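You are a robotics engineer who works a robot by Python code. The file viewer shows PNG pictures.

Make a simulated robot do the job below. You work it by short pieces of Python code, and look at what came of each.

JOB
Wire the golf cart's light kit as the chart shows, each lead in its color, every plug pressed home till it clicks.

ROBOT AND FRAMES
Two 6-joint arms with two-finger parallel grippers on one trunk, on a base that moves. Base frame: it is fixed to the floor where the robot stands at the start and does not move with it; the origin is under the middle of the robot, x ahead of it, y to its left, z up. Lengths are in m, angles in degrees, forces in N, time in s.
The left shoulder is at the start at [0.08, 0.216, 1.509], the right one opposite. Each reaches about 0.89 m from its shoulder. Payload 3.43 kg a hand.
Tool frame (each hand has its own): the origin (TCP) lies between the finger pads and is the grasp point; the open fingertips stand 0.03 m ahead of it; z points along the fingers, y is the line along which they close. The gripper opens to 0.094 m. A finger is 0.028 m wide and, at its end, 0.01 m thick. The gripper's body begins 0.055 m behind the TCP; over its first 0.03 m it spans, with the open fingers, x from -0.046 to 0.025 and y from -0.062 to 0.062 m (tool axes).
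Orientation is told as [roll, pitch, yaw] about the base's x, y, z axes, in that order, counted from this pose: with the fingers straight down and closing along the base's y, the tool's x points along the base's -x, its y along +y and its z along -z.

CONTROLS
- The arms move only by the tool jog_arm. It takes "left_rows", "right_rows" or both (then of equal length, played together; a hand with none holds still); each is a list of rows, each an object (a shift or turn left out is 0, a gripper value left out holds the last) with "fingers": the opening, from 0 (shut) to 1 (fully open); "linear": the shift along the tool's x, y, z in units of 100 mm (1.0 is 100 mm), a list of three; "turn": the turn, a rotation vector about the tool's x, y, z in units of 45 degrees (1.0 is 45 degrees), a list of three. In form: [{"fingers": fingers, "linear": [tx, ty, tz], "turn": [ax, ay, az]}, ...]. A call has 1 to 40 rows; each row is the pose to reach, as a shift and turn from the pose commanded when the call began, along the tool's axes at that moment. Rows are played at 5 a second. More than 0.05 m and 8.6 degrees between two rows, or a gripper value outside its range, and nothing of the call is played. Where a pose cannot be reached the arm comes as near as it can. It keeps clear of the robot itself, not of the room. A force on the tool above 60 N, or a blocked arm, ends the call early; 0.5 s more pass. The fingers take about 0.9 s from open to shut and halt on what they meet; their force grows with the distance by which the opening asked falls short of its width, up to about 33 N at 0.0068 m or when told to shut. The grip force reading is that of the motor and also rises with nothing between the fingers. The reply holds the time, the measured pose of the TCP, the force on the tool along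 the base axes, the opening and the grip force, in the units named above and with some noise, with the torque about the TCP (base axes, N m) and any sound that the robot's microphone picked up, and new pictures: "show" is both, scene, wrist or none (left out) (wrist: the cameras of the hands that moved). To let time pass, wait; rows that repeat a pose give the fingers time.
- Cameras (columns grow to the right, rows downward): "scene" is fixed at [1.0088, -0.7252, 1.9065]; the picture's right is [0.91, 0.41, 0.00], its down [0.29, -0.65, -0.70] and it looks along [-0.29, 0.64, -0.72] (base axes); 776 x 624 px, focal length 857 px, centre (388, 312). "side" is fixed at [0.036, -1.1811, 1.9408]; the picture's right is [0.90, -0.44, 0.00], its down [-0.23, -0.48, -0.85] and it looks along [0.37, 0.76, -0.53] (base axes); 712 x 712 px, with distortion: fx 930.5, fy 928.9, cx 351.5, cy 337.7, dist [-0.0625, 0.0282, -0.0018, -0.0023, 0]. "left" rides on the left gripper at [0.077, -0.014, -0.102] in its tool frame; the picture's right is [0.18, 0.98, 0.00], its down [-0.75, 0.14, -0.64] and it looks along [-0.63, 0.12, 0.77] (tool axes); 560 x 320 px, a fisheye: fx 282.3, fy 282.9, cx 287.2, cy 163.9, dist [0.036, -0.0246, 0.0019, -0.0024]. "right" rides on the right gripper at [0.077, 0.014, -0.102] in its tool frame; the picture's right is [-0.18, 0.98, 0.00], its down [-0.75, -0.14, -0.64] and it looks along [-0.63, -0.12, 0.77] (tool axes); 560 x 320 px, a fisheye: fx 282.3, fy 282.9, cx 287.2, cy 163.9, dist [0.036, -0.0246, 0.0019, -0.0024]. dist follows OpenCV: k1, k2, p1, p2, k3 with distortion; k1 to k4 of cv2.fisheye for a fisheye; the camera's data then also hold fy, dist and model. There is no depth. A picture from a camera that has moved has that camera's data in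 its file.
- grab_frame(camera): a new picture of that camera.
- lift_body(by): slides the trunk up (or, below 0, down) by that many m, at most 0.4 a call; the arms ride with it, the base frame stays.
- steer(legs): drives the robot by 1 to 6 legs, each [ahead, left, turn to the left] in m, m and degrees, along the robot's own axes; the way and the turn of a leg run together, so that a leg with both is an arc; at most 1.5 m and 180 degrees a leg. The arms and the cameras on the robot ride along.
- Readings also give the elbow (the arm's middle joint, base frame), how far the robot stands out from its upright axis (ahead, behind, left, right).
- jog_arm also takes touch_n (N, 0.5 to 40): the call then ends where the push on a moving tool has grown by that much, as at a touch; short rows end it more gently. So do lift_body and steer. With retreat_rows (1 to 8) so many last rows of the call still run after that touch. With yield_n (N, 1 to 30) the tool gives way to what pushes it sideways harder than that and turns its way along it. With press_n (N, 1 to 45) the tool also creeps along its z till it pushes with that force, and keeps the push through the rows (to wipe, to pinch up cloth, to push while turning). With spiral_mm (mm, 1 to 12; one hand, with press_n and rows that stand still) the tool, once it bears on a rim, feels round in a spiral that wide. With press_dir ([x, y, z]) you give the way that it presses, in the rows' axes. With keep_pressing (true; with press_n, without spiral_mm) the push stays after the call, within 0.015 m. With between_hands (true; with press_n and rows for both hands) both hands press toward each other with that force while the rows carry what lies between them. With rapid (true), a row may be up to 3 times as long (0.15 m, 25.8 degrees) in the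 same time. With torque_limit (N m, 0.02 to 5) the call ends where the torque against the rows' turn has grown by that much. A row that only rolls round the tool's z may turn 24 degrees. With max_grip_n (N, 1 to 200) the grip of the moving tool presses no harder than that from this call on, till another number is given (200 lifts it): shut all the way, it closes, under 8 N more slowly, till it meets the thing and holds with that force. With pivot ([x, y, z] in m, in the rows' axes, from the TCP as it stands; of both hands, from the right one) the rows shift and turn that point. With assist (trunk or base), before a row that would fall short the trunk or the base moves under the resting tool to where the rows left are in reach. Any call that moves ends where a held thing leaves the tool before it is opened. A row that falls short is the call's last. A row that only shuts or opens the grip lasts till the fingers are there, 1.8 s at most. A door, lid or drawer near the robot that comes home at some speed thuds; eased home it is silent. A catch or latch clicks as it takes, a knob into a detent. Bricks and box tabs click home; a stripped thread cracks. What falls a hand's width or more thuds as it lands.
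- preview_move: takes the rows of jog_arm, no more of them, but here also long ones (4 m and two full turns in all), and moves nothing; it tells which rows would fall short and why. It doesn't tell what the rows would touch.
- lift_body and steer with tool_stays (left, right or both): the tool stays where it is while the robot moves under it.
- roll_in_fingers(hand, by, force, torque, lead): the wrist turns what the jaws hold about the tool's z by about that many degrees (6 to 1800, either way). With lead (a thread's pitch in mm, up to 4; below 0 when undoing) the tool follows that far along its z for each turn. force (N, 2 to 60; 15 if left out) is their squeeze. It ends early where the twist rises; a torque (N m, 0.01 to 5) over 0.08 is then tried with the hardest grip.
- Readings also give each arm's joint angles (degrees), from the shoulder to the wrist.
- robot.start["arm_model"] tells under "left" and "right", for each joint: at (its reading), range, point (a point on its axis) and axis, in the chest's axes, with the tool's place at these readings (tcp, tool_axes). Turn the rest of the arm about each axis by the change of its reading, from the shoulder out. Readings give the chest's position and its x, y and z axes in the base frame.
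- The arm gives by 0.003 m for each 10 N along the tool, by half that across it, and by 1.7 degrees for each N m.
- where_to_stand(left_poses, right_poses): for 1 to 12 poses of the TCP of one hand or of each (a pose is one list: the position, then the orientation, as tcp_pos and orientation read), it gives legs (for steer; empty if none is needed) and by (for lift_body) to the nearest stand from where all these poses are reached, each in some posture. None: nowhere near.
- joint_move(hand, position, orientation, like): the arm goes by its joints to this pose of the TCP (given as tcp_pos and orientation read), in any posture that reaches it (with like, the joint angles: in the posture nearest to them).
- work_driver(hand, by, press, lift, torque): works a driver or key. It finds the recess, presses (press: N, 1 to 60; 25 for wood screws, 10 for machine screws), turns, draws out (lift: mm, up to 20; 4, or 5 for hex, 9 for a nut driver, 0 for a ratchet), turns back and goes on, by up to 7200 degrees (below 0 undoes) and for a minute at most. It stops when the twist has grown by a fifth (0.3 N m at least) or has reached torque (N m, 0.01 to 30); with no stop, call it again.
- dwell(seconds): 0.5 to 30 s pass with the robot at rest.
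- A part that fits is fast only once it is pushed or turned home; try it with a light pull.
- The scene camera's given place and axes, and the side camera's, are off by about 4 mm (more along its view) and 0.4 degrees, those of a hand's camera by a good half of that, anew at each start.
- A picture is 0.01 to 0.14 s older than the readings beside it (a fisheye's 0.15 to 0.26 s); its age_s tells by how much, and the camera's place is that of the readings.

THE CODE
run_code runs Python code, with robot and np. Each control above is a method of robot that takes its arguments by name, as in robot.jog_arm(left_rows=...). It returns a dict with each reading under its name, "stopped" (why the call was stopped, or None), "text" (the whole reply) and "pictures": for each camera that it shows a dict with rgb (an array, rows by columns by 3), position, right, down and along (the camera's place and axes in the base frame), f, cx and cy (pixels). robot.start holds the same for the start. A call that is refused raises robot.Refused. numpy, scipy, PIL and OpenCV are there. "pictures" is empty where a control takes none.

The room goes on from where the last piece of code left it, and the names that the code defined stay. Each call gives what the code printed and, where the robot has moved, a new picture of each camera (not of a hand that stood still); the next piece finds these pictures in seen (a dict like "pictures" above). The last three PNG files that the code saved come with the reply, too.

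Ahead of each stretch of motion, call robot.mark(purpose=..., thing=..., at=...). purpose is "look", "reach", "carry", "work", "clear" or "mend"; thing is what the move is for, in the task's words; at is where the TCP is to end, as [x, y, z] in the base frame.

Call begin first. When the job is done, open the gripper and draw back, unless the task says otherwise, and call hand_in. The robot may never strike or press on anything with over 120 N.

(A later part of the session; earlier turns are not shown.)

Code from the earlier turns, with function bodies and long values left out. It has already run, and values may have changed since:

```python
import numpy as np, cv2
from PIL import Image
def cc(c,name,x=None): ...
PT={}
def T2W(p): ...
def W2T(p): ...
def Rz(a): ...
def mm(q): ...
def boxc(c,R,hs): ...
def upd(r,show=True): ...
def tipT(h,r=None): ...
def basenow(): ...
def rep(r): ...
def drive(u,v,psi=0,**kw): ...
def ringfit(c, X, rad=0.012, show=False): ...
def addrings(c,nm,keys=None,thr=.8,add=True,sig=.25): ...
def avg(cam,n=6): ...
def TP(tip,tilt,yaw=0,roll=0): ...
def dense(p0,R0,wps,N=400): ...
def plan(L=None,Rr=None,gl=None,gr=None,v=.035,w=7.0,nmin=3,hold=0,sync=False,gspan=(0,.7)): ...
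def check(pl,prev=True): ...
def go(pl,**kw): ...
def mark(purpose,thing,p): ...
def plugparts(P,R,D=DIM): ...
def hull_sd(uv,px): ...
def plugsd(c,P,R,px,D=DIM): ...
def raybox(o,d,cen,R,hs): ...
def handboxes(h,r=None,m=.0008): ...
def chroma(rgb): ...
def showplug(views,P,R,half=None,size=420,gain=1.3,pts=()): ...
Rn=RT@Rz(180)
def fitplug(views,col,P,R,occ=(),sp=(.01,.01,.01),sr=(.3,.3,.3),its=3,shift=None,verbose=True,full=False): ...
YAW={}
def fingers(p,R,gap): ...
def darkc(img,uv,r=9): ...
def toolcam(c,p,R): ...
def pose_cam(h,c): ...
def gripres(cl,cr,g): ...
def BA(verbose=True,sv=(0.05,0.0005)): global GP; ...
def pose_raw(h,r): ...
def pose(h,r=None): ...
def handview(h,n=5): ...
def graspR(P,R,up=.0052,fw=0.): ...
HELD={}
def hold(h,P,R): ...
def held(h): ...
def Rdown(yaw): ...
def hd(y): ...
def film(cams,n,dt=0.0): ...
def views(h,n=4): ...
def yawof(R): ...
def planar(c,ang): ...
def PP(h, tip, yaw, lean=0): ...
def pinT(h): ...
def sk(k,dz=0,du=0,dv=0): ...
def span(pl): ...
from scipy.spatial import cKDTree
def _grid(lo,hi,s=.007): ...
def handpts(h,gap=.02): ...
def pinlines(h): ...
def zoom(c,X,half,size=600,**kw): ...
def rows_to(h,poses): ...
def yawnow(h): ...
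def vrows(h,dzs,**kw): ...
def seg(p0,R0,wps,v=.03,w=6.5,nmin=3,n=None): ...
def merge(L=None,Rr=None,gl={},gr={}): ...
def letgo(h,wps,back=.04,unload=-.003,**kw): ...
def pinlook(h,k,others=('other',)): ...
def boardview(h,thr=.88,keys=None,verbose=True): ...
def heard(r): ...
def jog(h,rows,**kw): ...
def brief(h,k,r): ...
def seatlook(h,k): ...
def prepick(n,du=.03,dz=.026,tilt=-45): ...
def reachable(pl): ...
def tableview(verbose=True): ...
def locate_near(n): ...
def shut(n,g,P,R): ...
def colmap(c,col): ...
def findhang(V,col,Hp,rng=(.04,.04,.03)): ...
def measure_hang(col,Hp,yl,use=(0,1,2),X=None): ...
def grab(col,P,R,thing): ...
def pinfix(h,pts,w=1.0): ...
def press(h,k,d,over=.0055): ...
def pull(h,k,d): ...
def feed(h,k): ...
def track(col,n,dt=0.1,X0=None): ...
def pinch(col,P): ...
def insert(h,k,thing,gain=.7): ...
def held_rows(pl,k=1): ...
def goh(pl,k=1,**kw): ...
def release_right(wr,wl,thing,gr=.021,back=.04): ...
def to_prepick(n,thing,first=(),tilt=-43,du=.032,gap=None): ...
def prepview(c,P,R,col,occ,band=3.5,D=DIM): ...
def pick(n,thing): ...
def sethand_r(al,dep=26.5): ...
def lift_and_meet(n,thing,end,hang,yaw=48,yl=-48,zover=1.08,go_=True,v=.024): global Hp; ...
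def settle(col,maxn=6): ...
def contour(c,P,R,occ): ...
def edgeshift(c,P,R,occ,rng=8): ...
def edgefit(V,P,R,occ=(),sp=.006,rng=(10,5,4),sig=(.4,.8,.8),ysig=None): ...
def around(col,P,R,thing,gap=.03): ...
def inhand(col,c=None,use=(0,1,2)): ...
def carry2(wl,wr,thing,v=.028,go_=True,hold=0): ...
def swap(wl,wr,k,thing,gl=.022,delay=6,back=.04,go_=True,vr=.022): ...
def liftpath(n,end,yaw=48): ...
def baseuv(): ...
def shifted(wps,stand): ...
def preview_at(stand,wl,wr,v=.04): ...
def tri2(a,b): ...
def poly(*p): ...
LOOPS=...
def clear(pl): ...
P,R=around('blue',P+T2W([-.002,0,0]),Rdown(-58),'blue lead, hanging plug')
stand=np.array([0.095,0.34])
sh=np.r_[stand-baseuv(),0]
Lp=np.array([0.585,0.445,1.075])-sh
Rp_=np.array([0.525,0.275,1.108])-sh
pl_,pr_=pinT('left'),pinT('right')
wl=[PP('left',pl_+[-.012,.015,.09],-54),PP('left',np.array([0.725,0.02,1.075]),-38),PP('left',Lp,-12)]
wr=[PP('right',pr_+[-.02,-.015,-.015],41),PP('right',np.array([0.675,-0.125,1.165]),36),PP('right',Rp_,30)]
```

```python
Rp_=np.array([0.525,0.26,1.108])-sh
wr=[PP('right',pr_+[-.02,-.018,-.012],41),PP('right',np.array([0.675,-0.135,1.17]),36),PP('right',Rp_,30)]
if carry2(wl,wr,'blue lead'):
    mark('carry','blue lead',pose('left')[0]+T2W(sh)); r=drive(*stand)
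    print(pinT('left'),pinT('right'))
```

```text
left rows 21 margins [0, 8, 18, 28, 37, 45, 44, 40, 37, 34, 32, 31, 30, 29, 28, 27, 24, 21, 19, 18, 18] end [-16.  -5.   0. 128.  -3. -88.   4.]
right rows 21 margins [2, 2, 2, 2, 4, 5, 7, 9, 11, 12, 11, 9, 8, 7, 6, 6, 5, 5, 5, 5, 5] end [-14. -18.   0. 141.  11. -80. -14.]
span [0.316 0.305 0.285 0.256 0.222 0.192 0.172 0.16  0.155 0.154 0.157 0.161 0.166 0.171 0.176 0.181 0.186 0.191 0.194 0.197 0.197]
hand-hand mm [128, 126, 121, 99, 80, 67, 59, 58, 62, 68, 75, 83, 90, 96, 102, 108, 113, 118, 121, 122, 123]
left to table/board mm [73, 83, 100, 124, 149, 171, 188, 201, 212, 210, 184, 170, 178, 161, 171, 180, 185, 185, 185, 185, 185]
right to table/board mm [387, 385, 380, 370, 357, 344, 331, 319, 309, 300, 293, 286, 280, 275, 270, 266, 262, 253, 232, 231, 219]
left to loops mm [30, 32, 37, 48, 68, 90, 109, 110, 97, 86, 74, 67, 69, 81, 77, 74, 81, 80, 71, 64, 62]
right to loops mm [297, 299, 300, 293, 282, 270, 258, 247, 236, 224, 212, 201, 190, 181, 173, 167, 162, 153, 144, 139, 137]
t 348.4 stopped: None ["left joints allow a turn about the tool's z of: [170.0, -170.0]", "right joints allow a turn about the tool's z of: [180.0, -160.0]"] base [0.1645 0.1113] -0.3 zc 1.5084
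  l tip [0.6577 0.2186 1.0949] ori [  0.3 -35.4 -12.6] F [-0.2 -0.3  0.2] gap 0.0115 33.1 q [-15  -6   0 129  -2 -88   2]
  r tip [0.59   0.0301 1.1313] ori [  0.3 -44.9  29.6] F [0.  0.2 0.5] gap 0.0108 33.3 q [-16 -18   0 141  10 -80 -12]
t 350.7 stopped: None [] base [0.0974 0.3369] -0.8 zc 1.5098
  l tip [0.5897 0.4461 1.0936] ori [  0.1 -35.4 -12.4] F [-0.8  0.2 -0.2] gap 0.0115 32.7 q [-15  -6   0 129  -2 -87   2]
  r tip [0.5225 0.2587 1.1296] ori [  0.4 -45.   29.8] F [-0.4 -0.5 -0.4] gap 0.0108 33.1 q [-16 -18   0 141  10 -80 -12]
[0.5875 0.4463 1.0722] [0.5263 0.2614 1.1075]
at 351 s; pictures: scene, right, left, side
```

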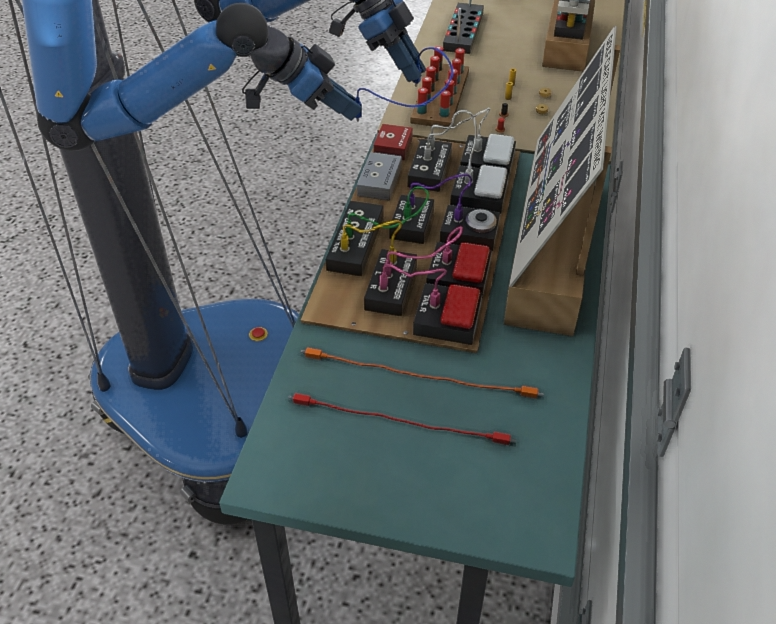

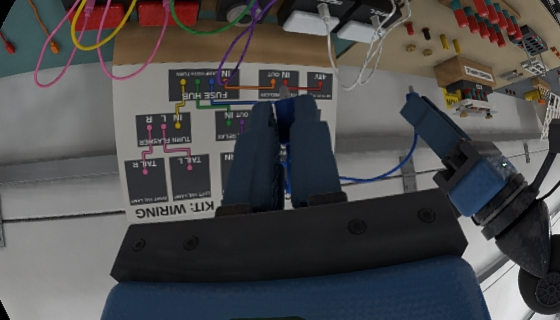

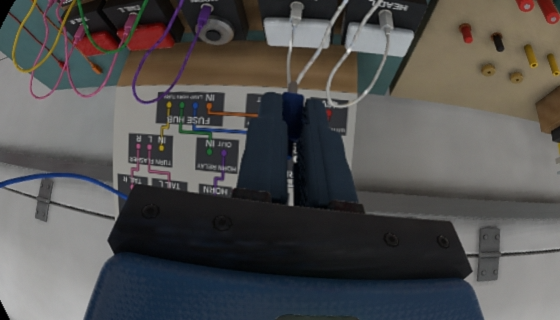

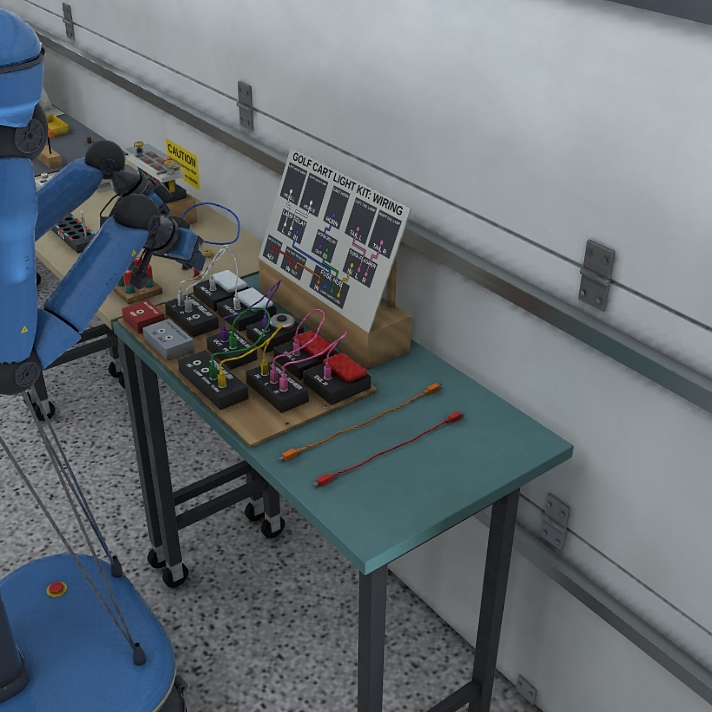

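```python
k='LR_IN'
wl=[PP('left',sk(k,.075,-.014,-.002),-5),PP('left',sk(k,.013),-3)]
wr=[PP('right',np.array([0.515,0.268,1.005]),26)]
if carry2(wl,wr,'blue lead plug to LAMP RELAY IN',v=.025,hold=1): pinlook('left',k)
```

```text
left rows 10 margins [19, 21, 24, 27, 31, 34, 38, 43, 46, 48] end [-16.  -8.   0.  99. -10. -57.  17.]
right rows 10 margins [6, 7, 9, 11, 12, 14, 16, 18, 20, 20] end [-22. -25.   0. 126.   4. -57.  -6.]
span [0.199 0.201 0.204 0.207 0.21  0.214 0.219 0.224 0.229 0.231]
hand-hand mm [122, 120, 119, 118, 117, 116, 115, 114, 114, 114]
left to table/board mm [177, 160, 139, 118, 97, 76, 55, 35, 18, 13]
right to table/board mm [215, 204, 192, 179, 167, 154, 142, 129, 119, 115]
left to loops mm [105, 96, 87, 75, 58, 44, 30, 19, 17, 15]
right to loops mm [136, 130, 123, 117, 111, 107, 97, 87, 79, 76]
t 353.1 stopped: None ["left joints allow a turn about the tool's z of: [190.0, -150.0]", "right joints allow a turn about the tool's z of: [170.0, -160.0]"] base [0.0974 0.3372] -0.8 zc 1.5085
  l tip [0.6066 0.4557 0.9254] ori [ -0.1 -35.2  -2.9] F [ 0.2 -0.2  0.3] gap 0.0115 33.2 q [-17  -8   0 100 -10 -58  17]
  r tip [0.5084 0.2669 1.0284] ori [  0.  -45.2  26. ] F [0.1 0.8 0.8] gap 0.0108 32.8 q [-22 -25   0 127   3 -57  -4]
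left rings ['LR_IN'] corr deg [0.01 0.02 0.01] mm [ 0.2 -0.5  0.3] res [-0.  0.]
right rings ['LR_IN'] corr deg [0.11 0.11 0.01] mm [ 1.2 -0.7  0.6] res [-0.1  0.1]
pin - socket [-1.8  1.7 15.2]
at 353 s; pictures: scene, right, left, side, a.png
```

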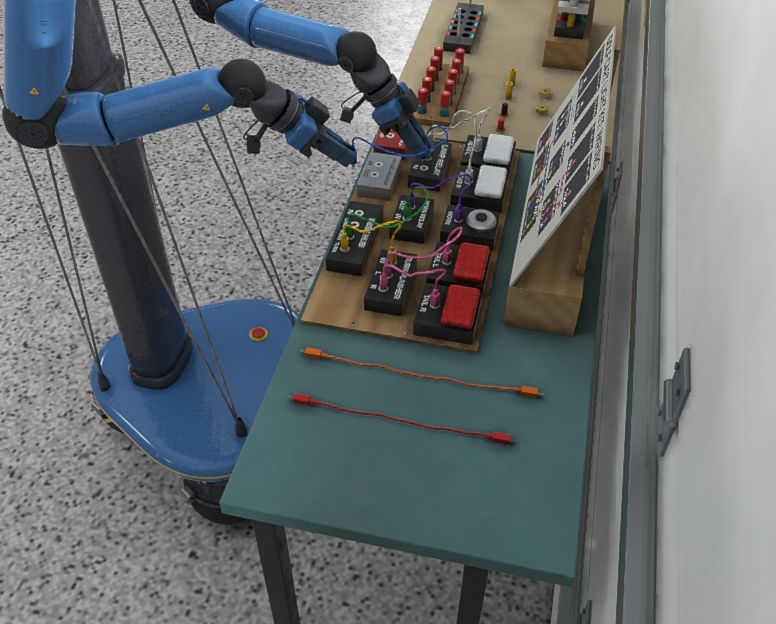

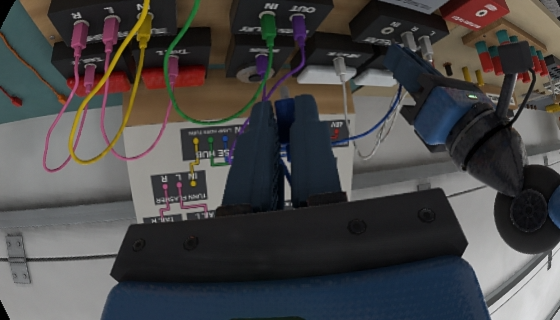

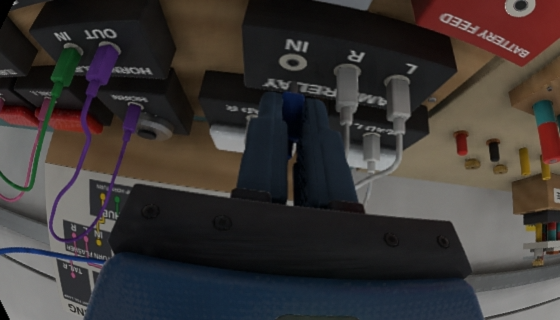

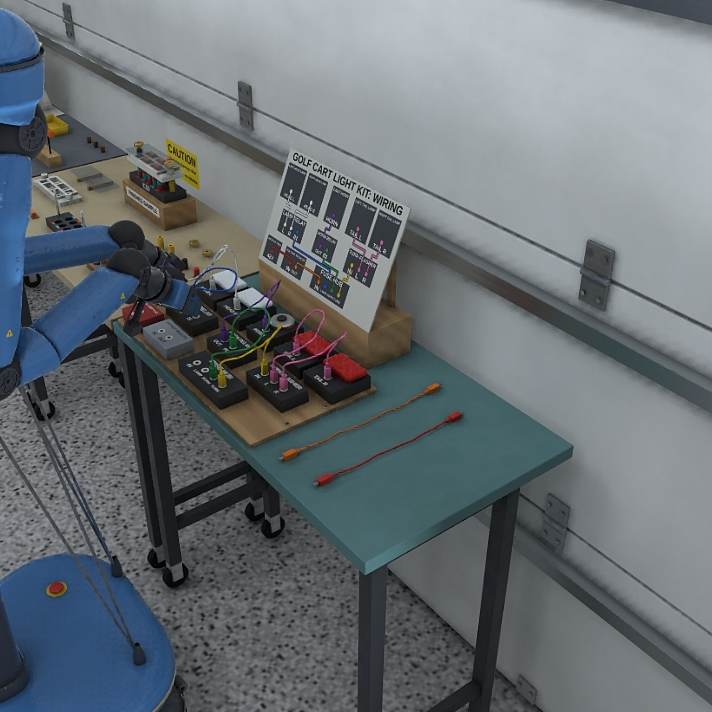

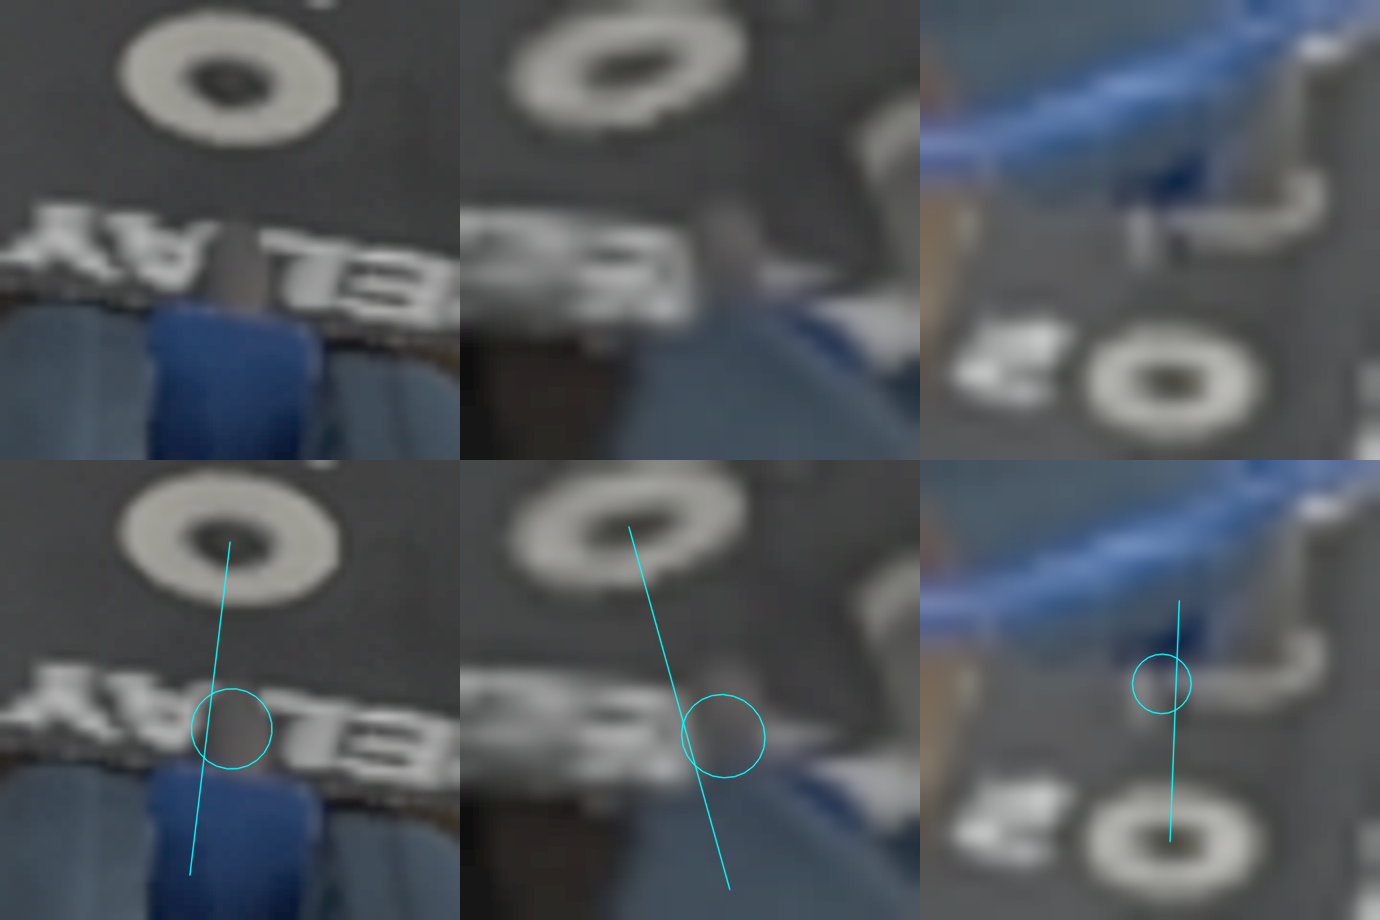

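```python
pinfix('left',{0:(237,262),1:(726,243),2:(1156,240)})
print((pinT('left')-sk(k))*1e3)
ok=insert('left',k,'blue lead plug into LAMP RELAY IN',gain=.8)
print(ok); seatlook('left',k)
```

```text
pin fix mm [1.3 0.2 1.1] [array([-0., -2.]), array([-0.2,  0.6]), array([ 0.1, -0.2])]
[-2.187   1.8971 13.559 ]
t 354.0 pin-socket [0.8 0.1 4.1] F [ 0.5 -0.6  0.1] []  gap 0.0115
t 355.3 pin-socket [ 0.3  1.1 -3.8] F [-0.8  0.5  3.7] []  gap 0.0115
t 356.9 pin-socket [ -0.1   0.2 -11.2] F [-2.1  2.9 13. ] ['heard: snap']  gap 0.0115
t 357.7 pin-socket [ -0.3   0.4 -10.4] F [ 0.5  0.9 -8.3] []  gap 0.0115
HOLDS
True
box (255, 69, 325, 139) scale 6.571428571428571
box (374, 20, 402, 48) scale 16.428571428571427
box (411, 152, 435, 176) scale 19.166666666666668
at 358 s; pictures: scene, left, side, a.png
```

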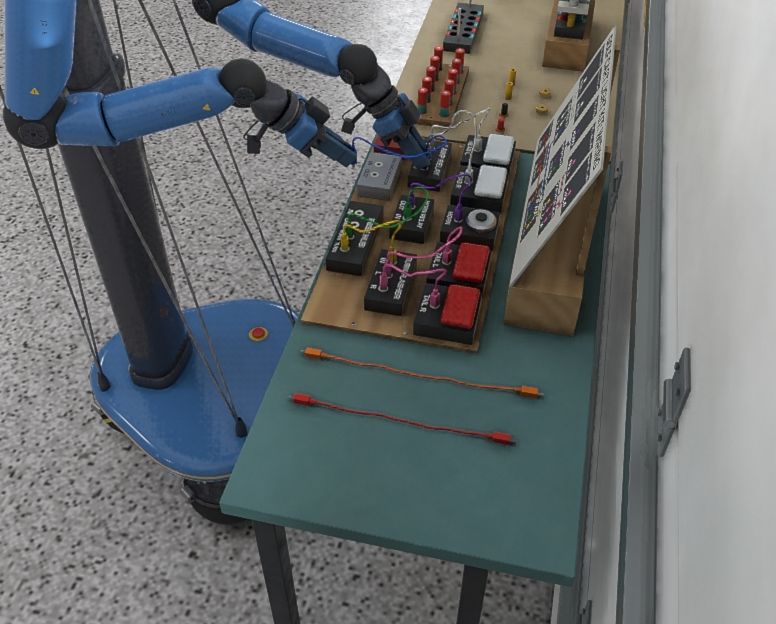

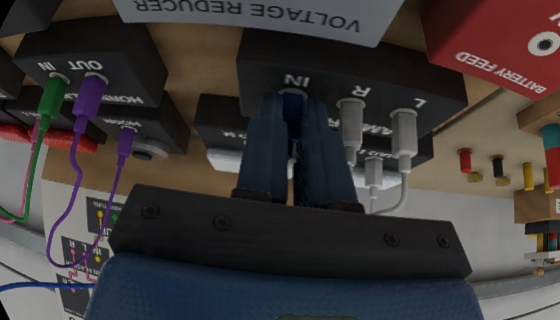

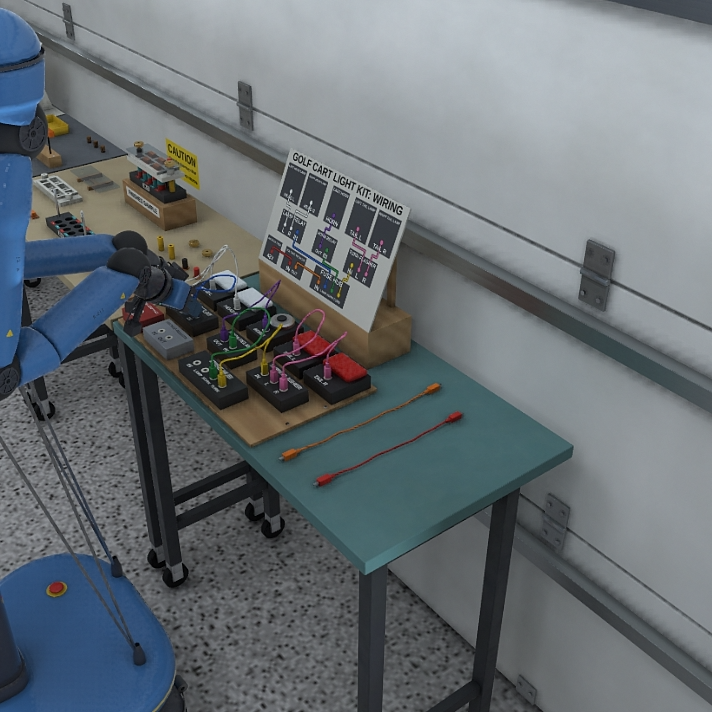

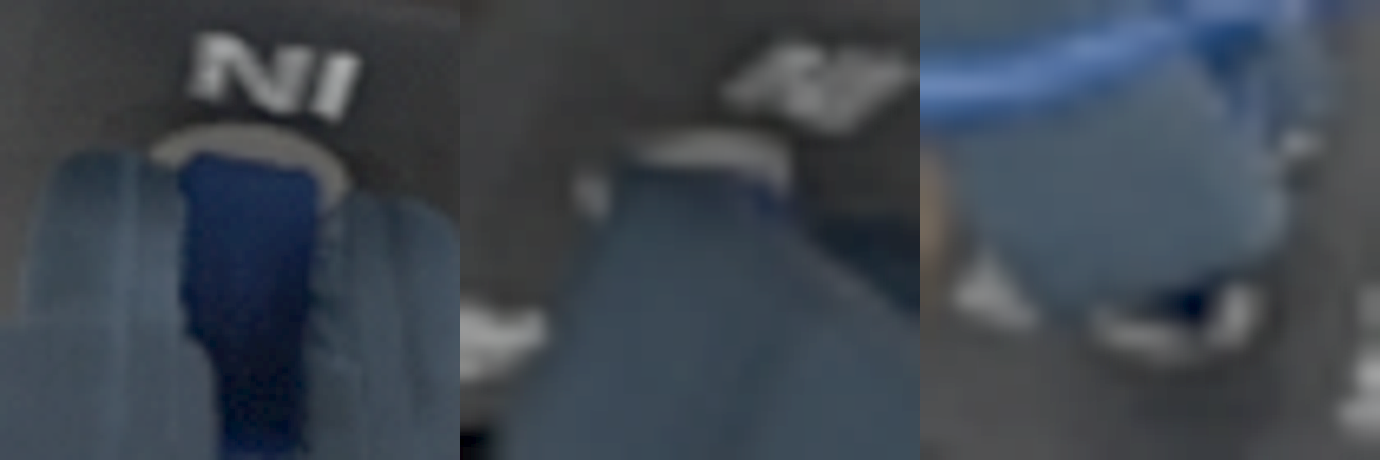

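```python
k='FH_LAMP'
wl=[TP([0.548,0.455,0.972],35,-20),TP([0.53,0.455,0.995],35,-50)]
wr=[PP('right',sk(k,.062,0,.003),7),PP('right',sk(k,.012),4)]
swap(wl,wr,k,'blue lead plug to FUSE HUB LAMP',delay=4,gl=.021)
```

```text
left rows 15 margins [53, 53, 53, 51, 46, 40, 35, 32, 30, 29, 28, 28, 28, 28, 29] end [  2. -14.   0. 118.  27. -81. -50.]
right rows 15 margins [20, 20, 20, 20, 20, 22, 25, 28, 32, 36, 39, 41, 41, 41, 41] end [-36. -22.   0. 106. -30. -48.  45.]
hand-hand mm [114, 114, 114, 113, 113, 113, 108, 111, 112, 120, 130, 137, 139, 138, 138]
left to table/board mm [1, 1, 1, 6, 22, 43, 58, 68, 76, 83, 89, 93, 96, 97, 97]
right to table/board mm [117, 117, 117, 117, 114, 105, 91, 73, 54, 36, 18, 12, 12, 12, 12]
left to loops mm [3, 3, 3, 7, 8, 21, 38, 49, 58, 65, 71, 76, 79, 80, 80]
right to loops mm [78, 78, 78, 78, 76, 67, 54, 38, 27, 20, 18, 18, 18, 18, 18]
t 361.3 stopped: None ["left joints allow a turn about the tool's z of: [120.0, -220.0]", "right joints allow a turn about the tool's z of: [120.0, -210.0]"] base [0.0974 0.3372] -0.8 zc 1.5096
  l tip [0.5304 0.4541 0.9988] ori [  0.3 -35.2 -50.3] F [ 0.5 -0.3  0.5] gap 0.0213 0.1 q [  2 -14   0 118  27 -81 -50]
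  r tip [0.5112 0.2544 0.924 ] ori [ -0.5 -44.8   4.7] F [-0.5 -0.2  0. ] gap 0.0108 32.5 q [-36 -22   0 106 -30 -48  44]
right rings ['FH_IN', 'FH_LAMP'] corr deg [-0.01  0.05 -0.02] mm [ 1.2 -0.5 -0.9] res [-0.2  0.2  0.2 -0.2]
left rings ['FH_IN', 'FH_LAMP'] corr deg [-0.03 -0.01 -0.03] mm [ 0.2  0.2 -0.3] res [ 0.1  0.2 -0.1 -0.2]
pin - socket [-0.1 -0.7 11.9]
at 361 s; pictures: scene, right, left, side, a.png
```

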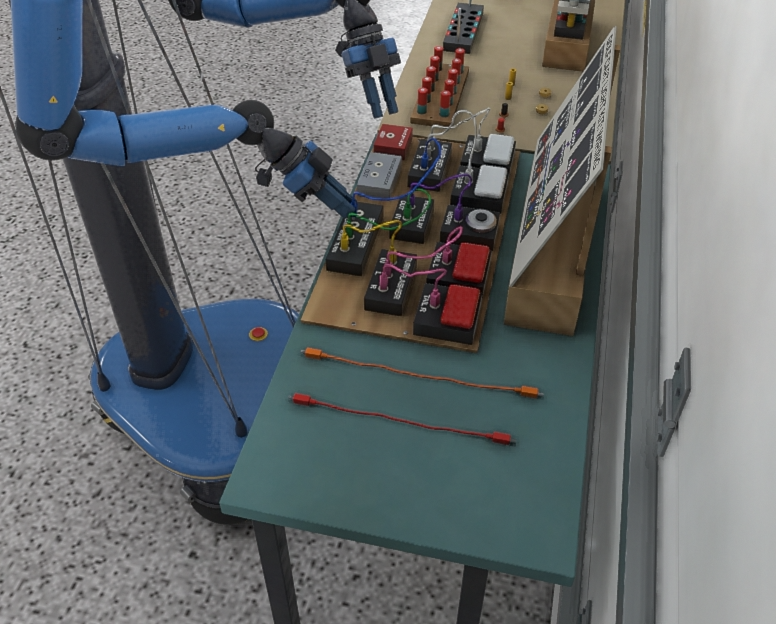

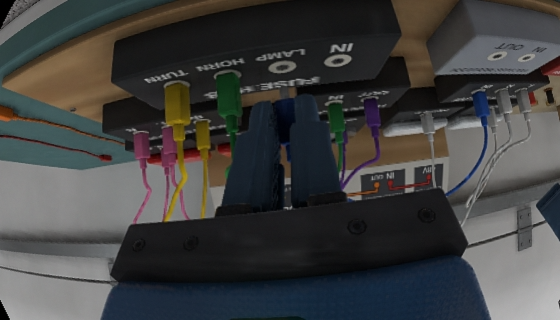

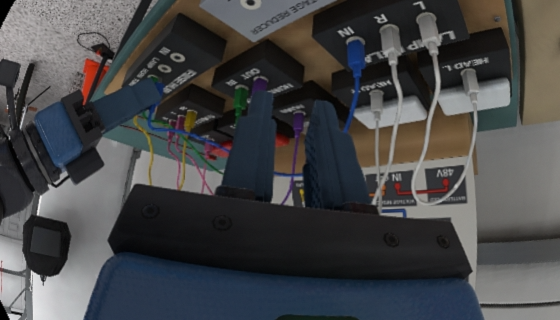

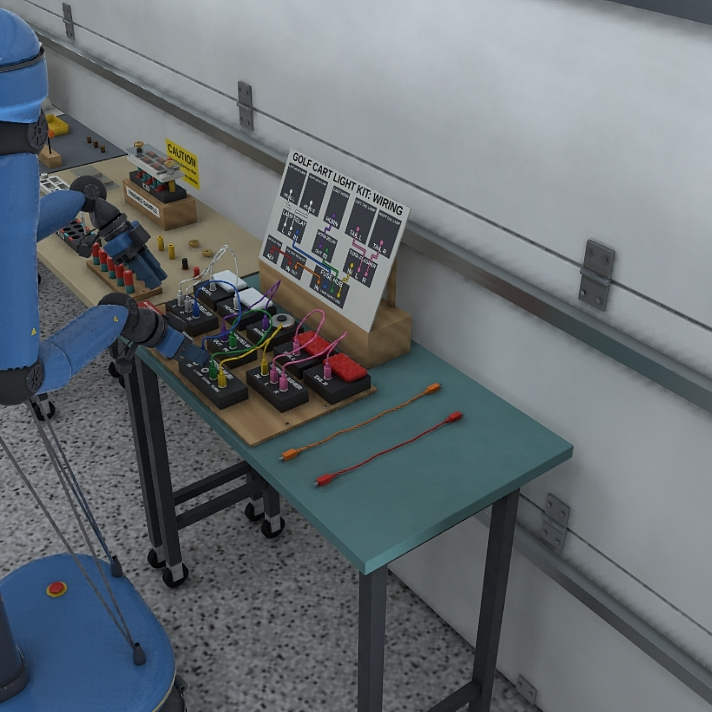

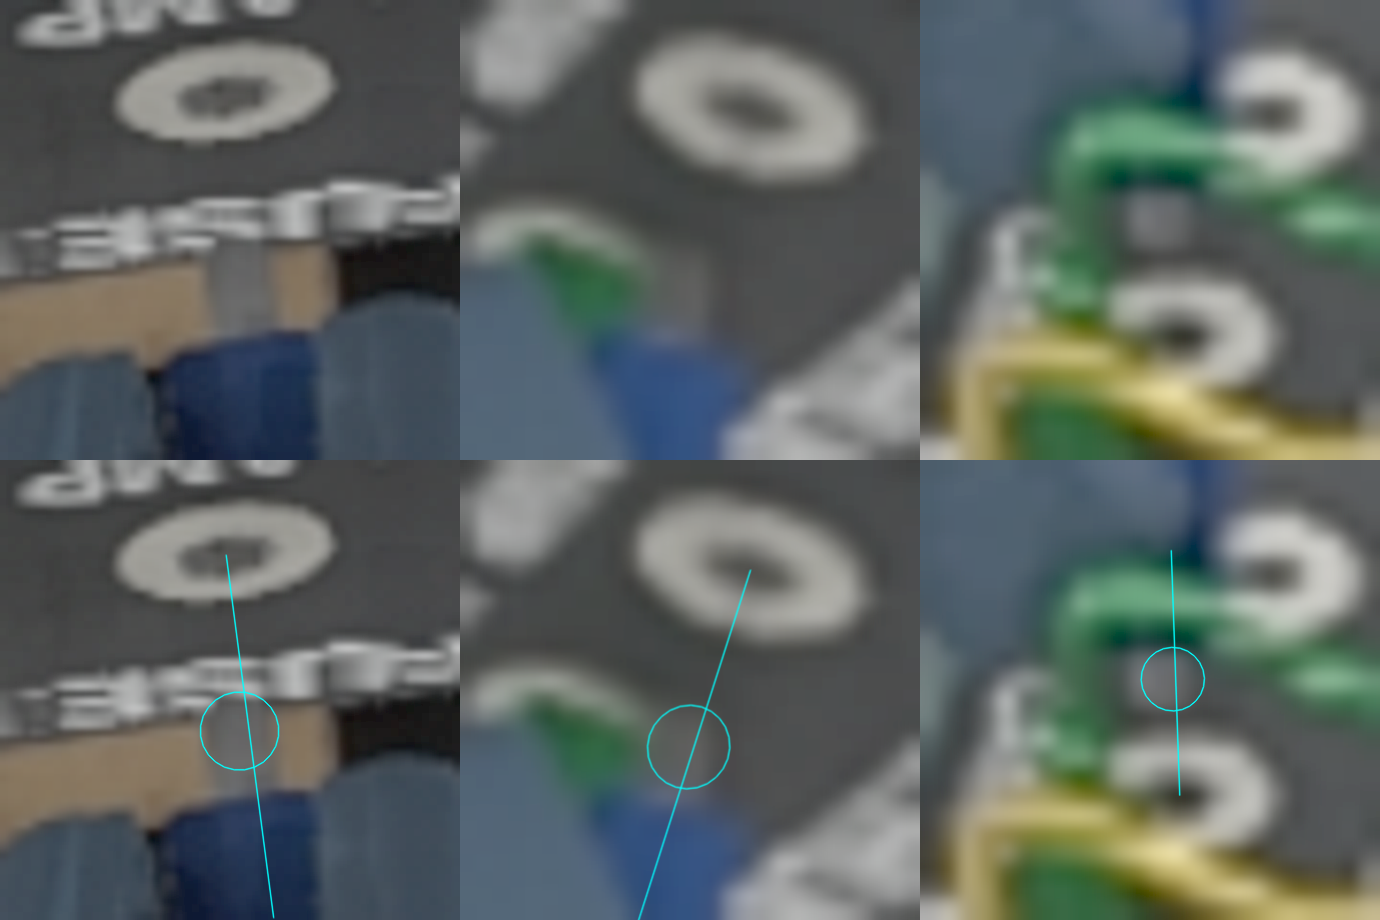

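```python
pinfix('right',{0:(239,270),1:(675,282),2:(1162,220)})
print((pinT('right')-sk(k))*1e3)
ok=insert('right',k,'blue lead plug into FUSE HUB LAMP',gain=.8)
print(ok); seatlook('right',k)
```

```text
pin fix mm [ 0.6 -0.1 -0.7] [array([-0.3, -0.3]), array([0., 0.]), array([ 0. , -0.1])]
[-0.9991 -0.8857 11.9909]
t 362.8 pin-socket [-1.3 -0.3 -2.3] F [-0.6 -0.5  4.6] []  gap 0.0108
t 364.5 pin-socket [-1.  -0.4 -9.6] F [-3.5 -3.6 17.8] ['heard: snap']  gap 0.0108
t 365.4 pin-socket [-1.  -0.3 -9.5] F [ 0.  -1.3 -7.5] []  gap 0.0108
HOLDS
True
box (252, 74, 320, 142) scale 6.764705882352941
box (147, 57, 177, 87) scale 15.333333333333334
box (341, 209, 365, 233) scale 19.166666666666668
at 365 s; pictures: scene, right, side, a.png
```

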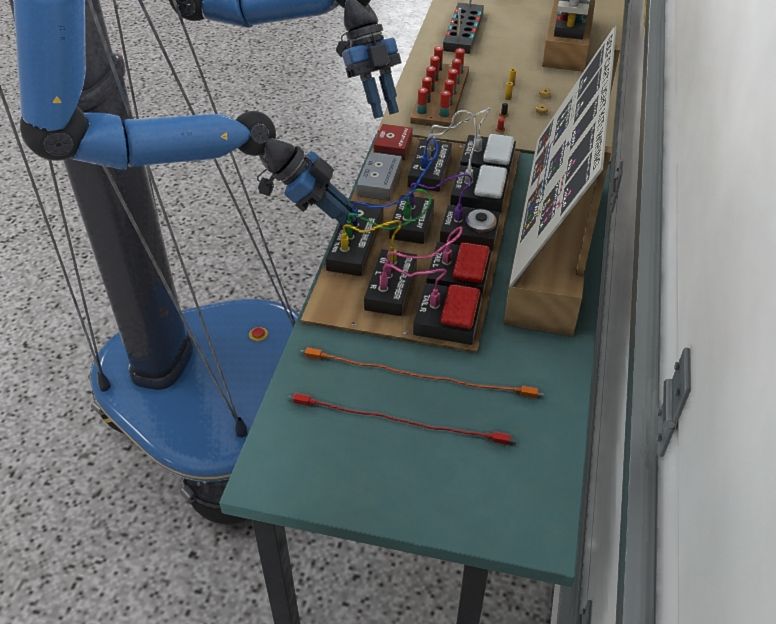

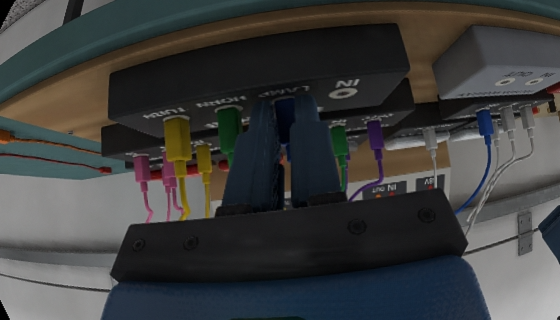

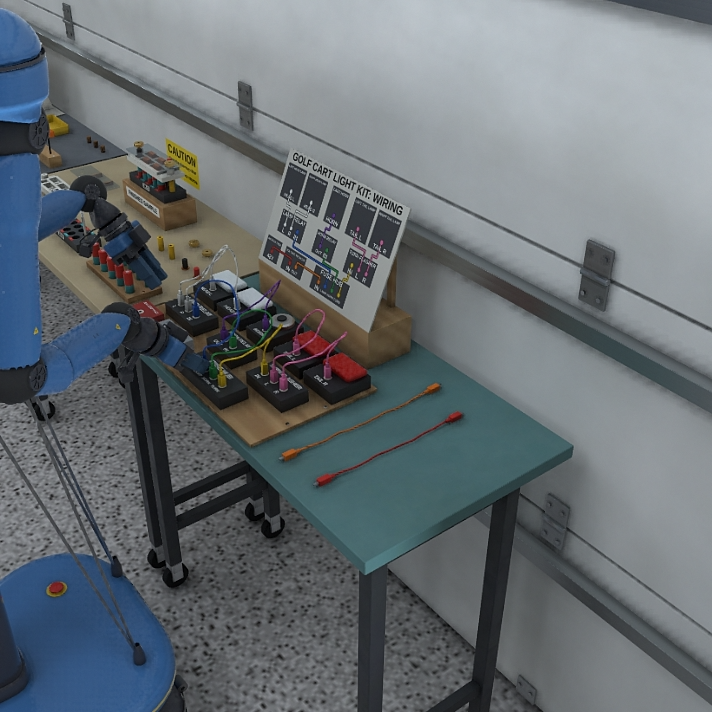

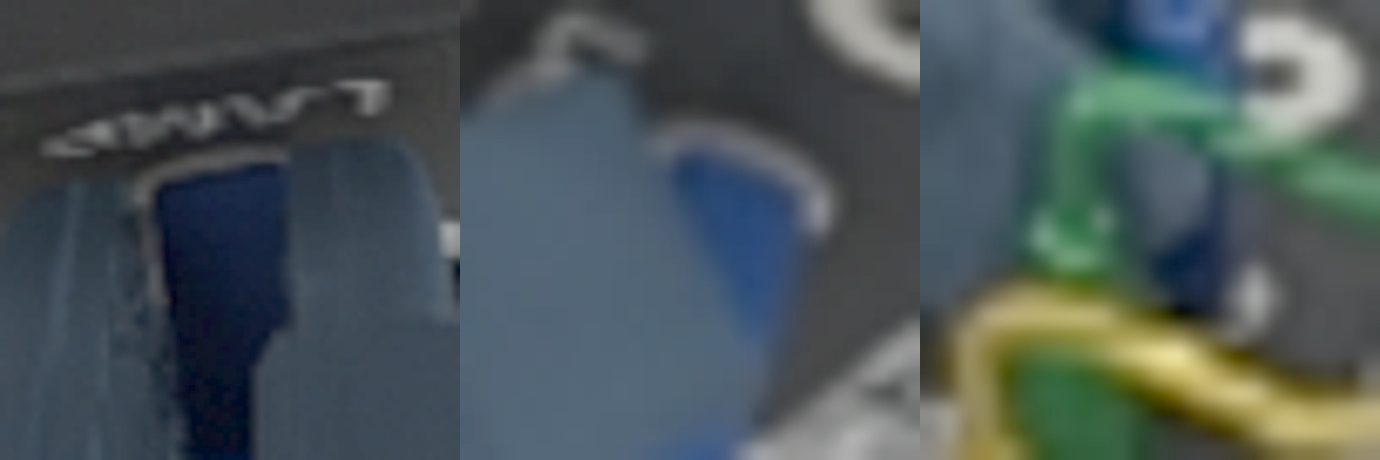

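```python
LOOPS.append(poly([.515,.254,.9],[.52,.255,.945],[.60,.275,.955],[.65,.33,1.0],[.635,.40,1.02],[.61,.445,.98],[.606,.453,.9]))
stand=np.array([0.158,0.125]); sh=np.r_[stand-baseuv(),0]; print(sh)
ok=release_right([TP([0.458,0.235,0.975],38,5),TP([0.468,0.17,0.988],26,3)],[TP([0.535,0.452,1.05],35,-49),TP([0.57,0.435,1.092],35,-48)],'blue lead plug in FUSE HUB LAMP',gr=.020)
if ok:
    mark('reach','orange lead',pose('right')[0]+T2W(sh))
    r=drive(*stand)
```

```text
[ 0.0605 -0.2123  0.    ]
left rows 10 margins [27, 26, 24, 22, 20, 19, 19, 19, 19, 19] end [ -2.  -4.   0. 126.  24. -96. -37.]
right rows 10 margins [44, 44, 44, 43, 37, 30, 23, 19, 18, 18] end [-14. -25.   0. 128.  -4. -77.  10.]
hand-hand mm [142, 145, 149, 155, 164, 172, 183, 196, 211, 217]
left to table/board mm [104, 115, 129, 142, 155, 167, 177, 186, 192, 194]
right to table/board mm [0, 0, 0, 7, 38, 72, 132, 141, 140, 105]
left to loops mm [63, 69, 76, 84, 92, 97, 99, 99, 98, 98]
right to loops mm [3, 3, 3, 5, 24, 41, 62, 66, 65, 62]
t 367.9 stopped: None ["left joints allow a turn about the tool's z of: [130.0, -210.0]", "right joints allow a turn about the tool's z of: [160.0, -180.0]"] base [0.0974 0.3372] -0.8 zc 1.5088
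  l tip [0.5705 0.4362 1.0921] ori [ -0.2 -35.1 -47.9] F [ 0.3 -0.3  1.1] gap 0.0213 0.0 q [ -2  -4   0 126  24 -95 -37]
  r tip [0.4673 0.171  0.9907] ori [  0.4 -26.6   2.9] F [ 0.3  0.3 -0.6] gap 0.0203 0.1 q [-14 -26   0 129  -4 -76  10]
t 370.1 stopped: None [] base [0.1545 0.1281] 0.5 zc 1.5086
  l tip [0.6308 0.2328 1.0903] ori [ -0.1 -35.  -47.1] F [-0.3 -0.5 -0.2] gap 0.0213 0.1 q [ -2  -4   0 126  24 -95 -37]
  r tip [ 0.5305 -0.0332  0.9902] ori [  0.5 -26.6   3.7] F [-0.4 -0.1  0.5] gap 0.0203 0.1 q [-14 -26   0 129  -4 -76  10]
at 370 s; pictures: scene, right, left, side
```

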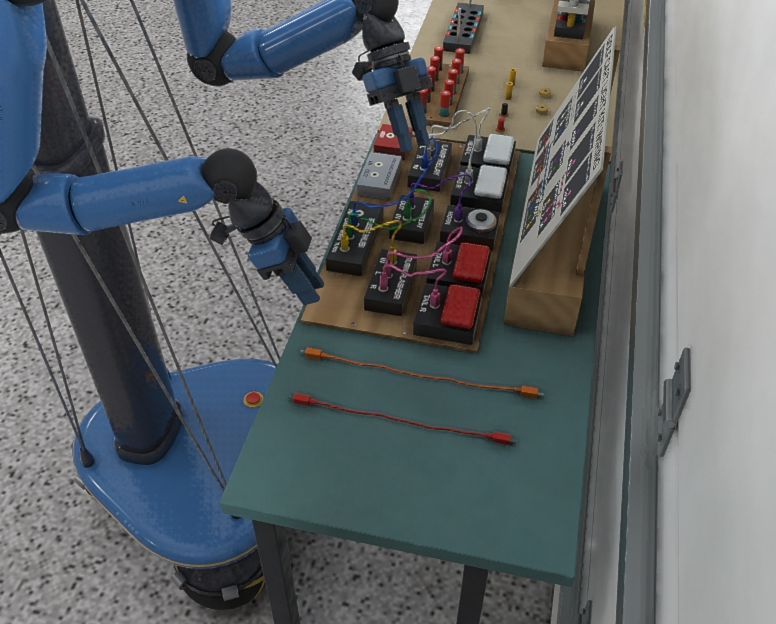

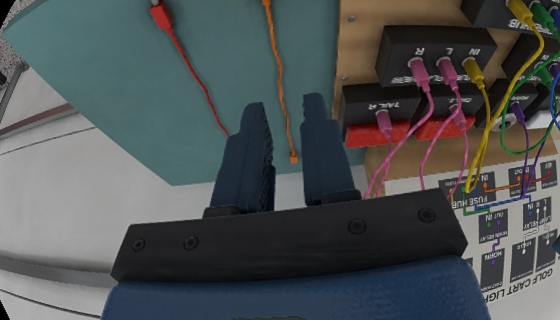

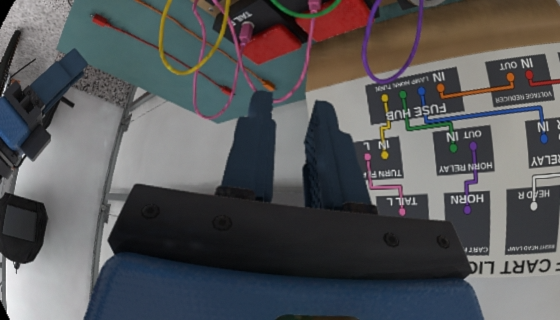

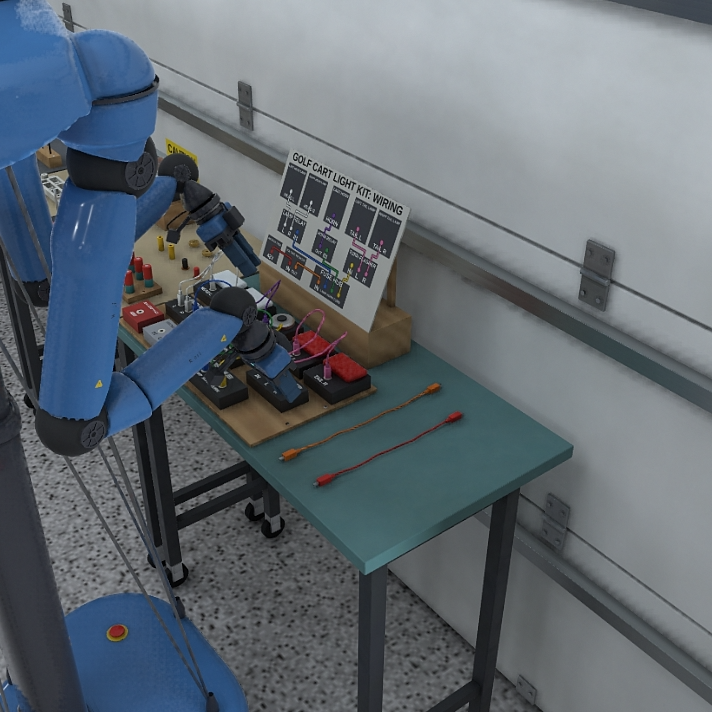

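```python
def mindist(pl,h):
    T=cKDTree(np.vstack(LOOPS)); q=handpts(h,.022); return min(T.query(W2T(p+q@R.T))[0].min() for p,R in pl[1][h])
c=W2T(PT['orange_n']); first=[TP([.568,-.036,.975],12,1)]
wr=first+[TP([c[0]+.075,c[1]+.005,0.945],-6,0),TP(c+[.06,0,.05],-30,YAW['orange']),prepick('orange',.032,.022,-43)]
pl=merge(None,seg(*pose('right'),wr,v=.03,w=7)); m=mindist(pl,'right'); print(m)
if m>.012: to_prepick('orange','orange lead',first=first)
```

```text
0.0442829170466248
right rows 14 margins [19, 21, 24, 17, 13, 9, 6, 3, 2, 1, 0, 1, 2, 2] end [  -5.   27.    0.   43.    5. -112.    7.]
hand-hand mm [216, 209, 203, 196, 190, 188, 188, 191, 194, 198, 203, 209, 214, 215]
right to table/board mm [132, 129, 125, 119, 110, 100, 88, 77, 66, 55, 44, 33, 26, 23]
right to loops mm [135, 130, 123, 116, 109, 94, 84, 74, 66, 58, 47, 44, 46, 48]
t 373.3 stopped: None ["right joints allow a turn about the tool's z of: [160.0, -180.0]"] base [0.1544 0.1284] 0.5 zc 1.5085
  l tip [0.6296 0.2341 1.0904] ori [ -0.2 -35.2 -47. ] F [0.1 0.1 0.1] gap 0.0213 0.1 q [ -2  -4   0 126  24 -95 -37]
  r tip [ 0.5543 -0.0357  0.8854] ori [ 0.  43.1 -1.5] F [ 0.4 -0.5 -0.4] gap 0.0203 0.0 q [  -5   25    0   45    5 -113    7]
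plugs ['orange', 'red'] corr mm [ 2.4 -1.3  1.6] res [ 0.4  0.5 -0.9 -0.3]
plug [ 0.5222 -0.0383  0.8571] yaw -0.1 tip [ 0.5567 -0.0374  0.8862]
at 373 s; pictures: scene, right, side, b.png
```

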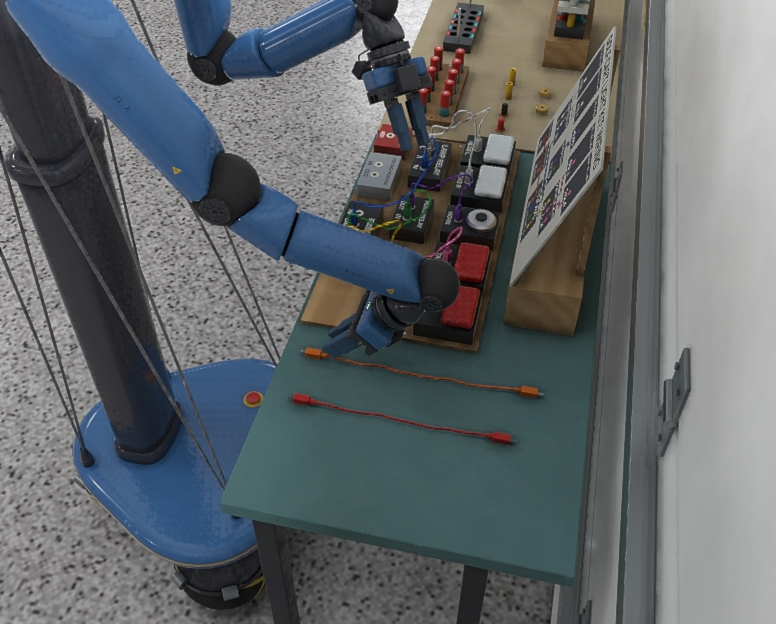

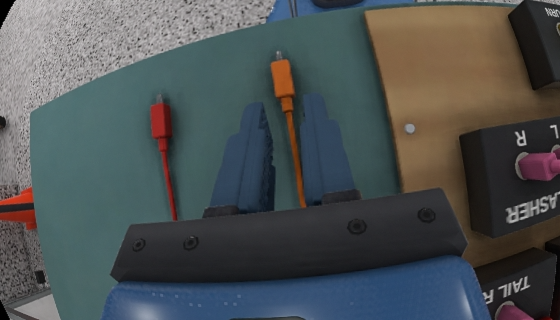

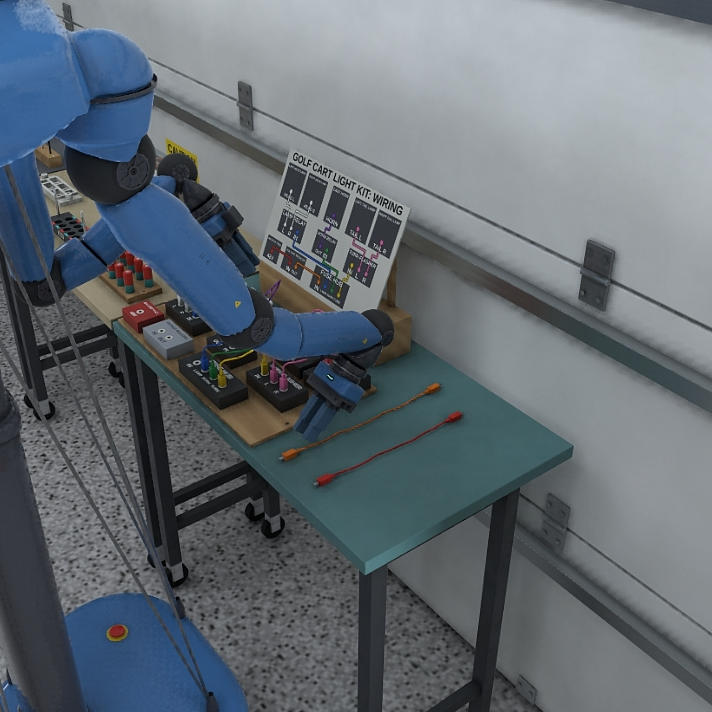

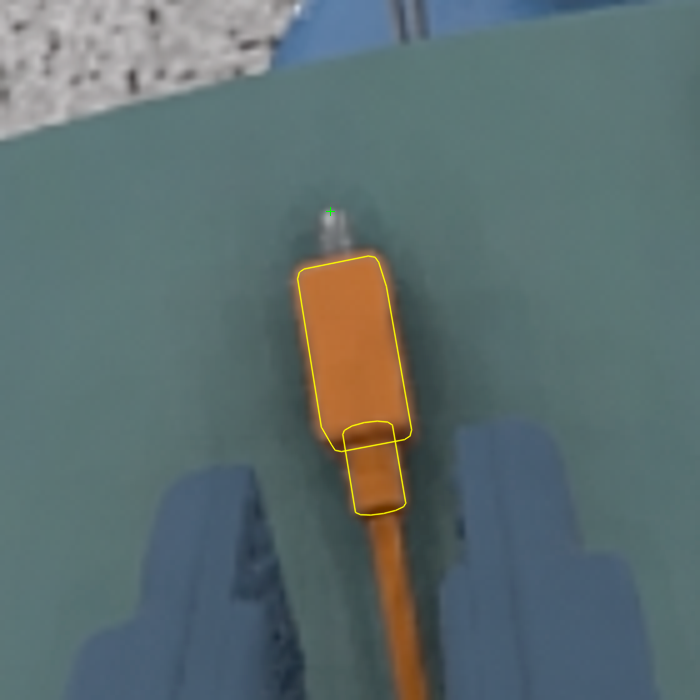

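```python
V=[cc(avg('scene',6),'scene'),cc(avg('side',6),'side')]
ims=[]
for n in('orange','red'):
    P_,R_=fitplug(V,n,PT[n+'_n'],Rn@Rz(YAW[n]),(),sp=(.005,.005,1e-5),sr=(.001,.001,.1),shift=[.05,.05],verbose=False)
    print(n,W2T(P_),((W2T(P_-PT[n+'_n']))*1e3).round(1),round(yawof(R_@Rz(180)),1),YAW[n]); ims.append(showplug(V,PT[n+'_n'],Rn@Rz(YAW[n])))
Image.fromarray(np.vstack(ims)).save('a.png')
```

```text
orange [ 0.5222 -0.0383  0.8571] [-0.3 -0.2 -0. ] -1.2 -1.5512919646143017
red [ 0.5315 -0.1337  0.8572] [-0.2 -0.1 -0. ] -1.7 -1.4725928114414253
at 373 s; pictures: a.png
```

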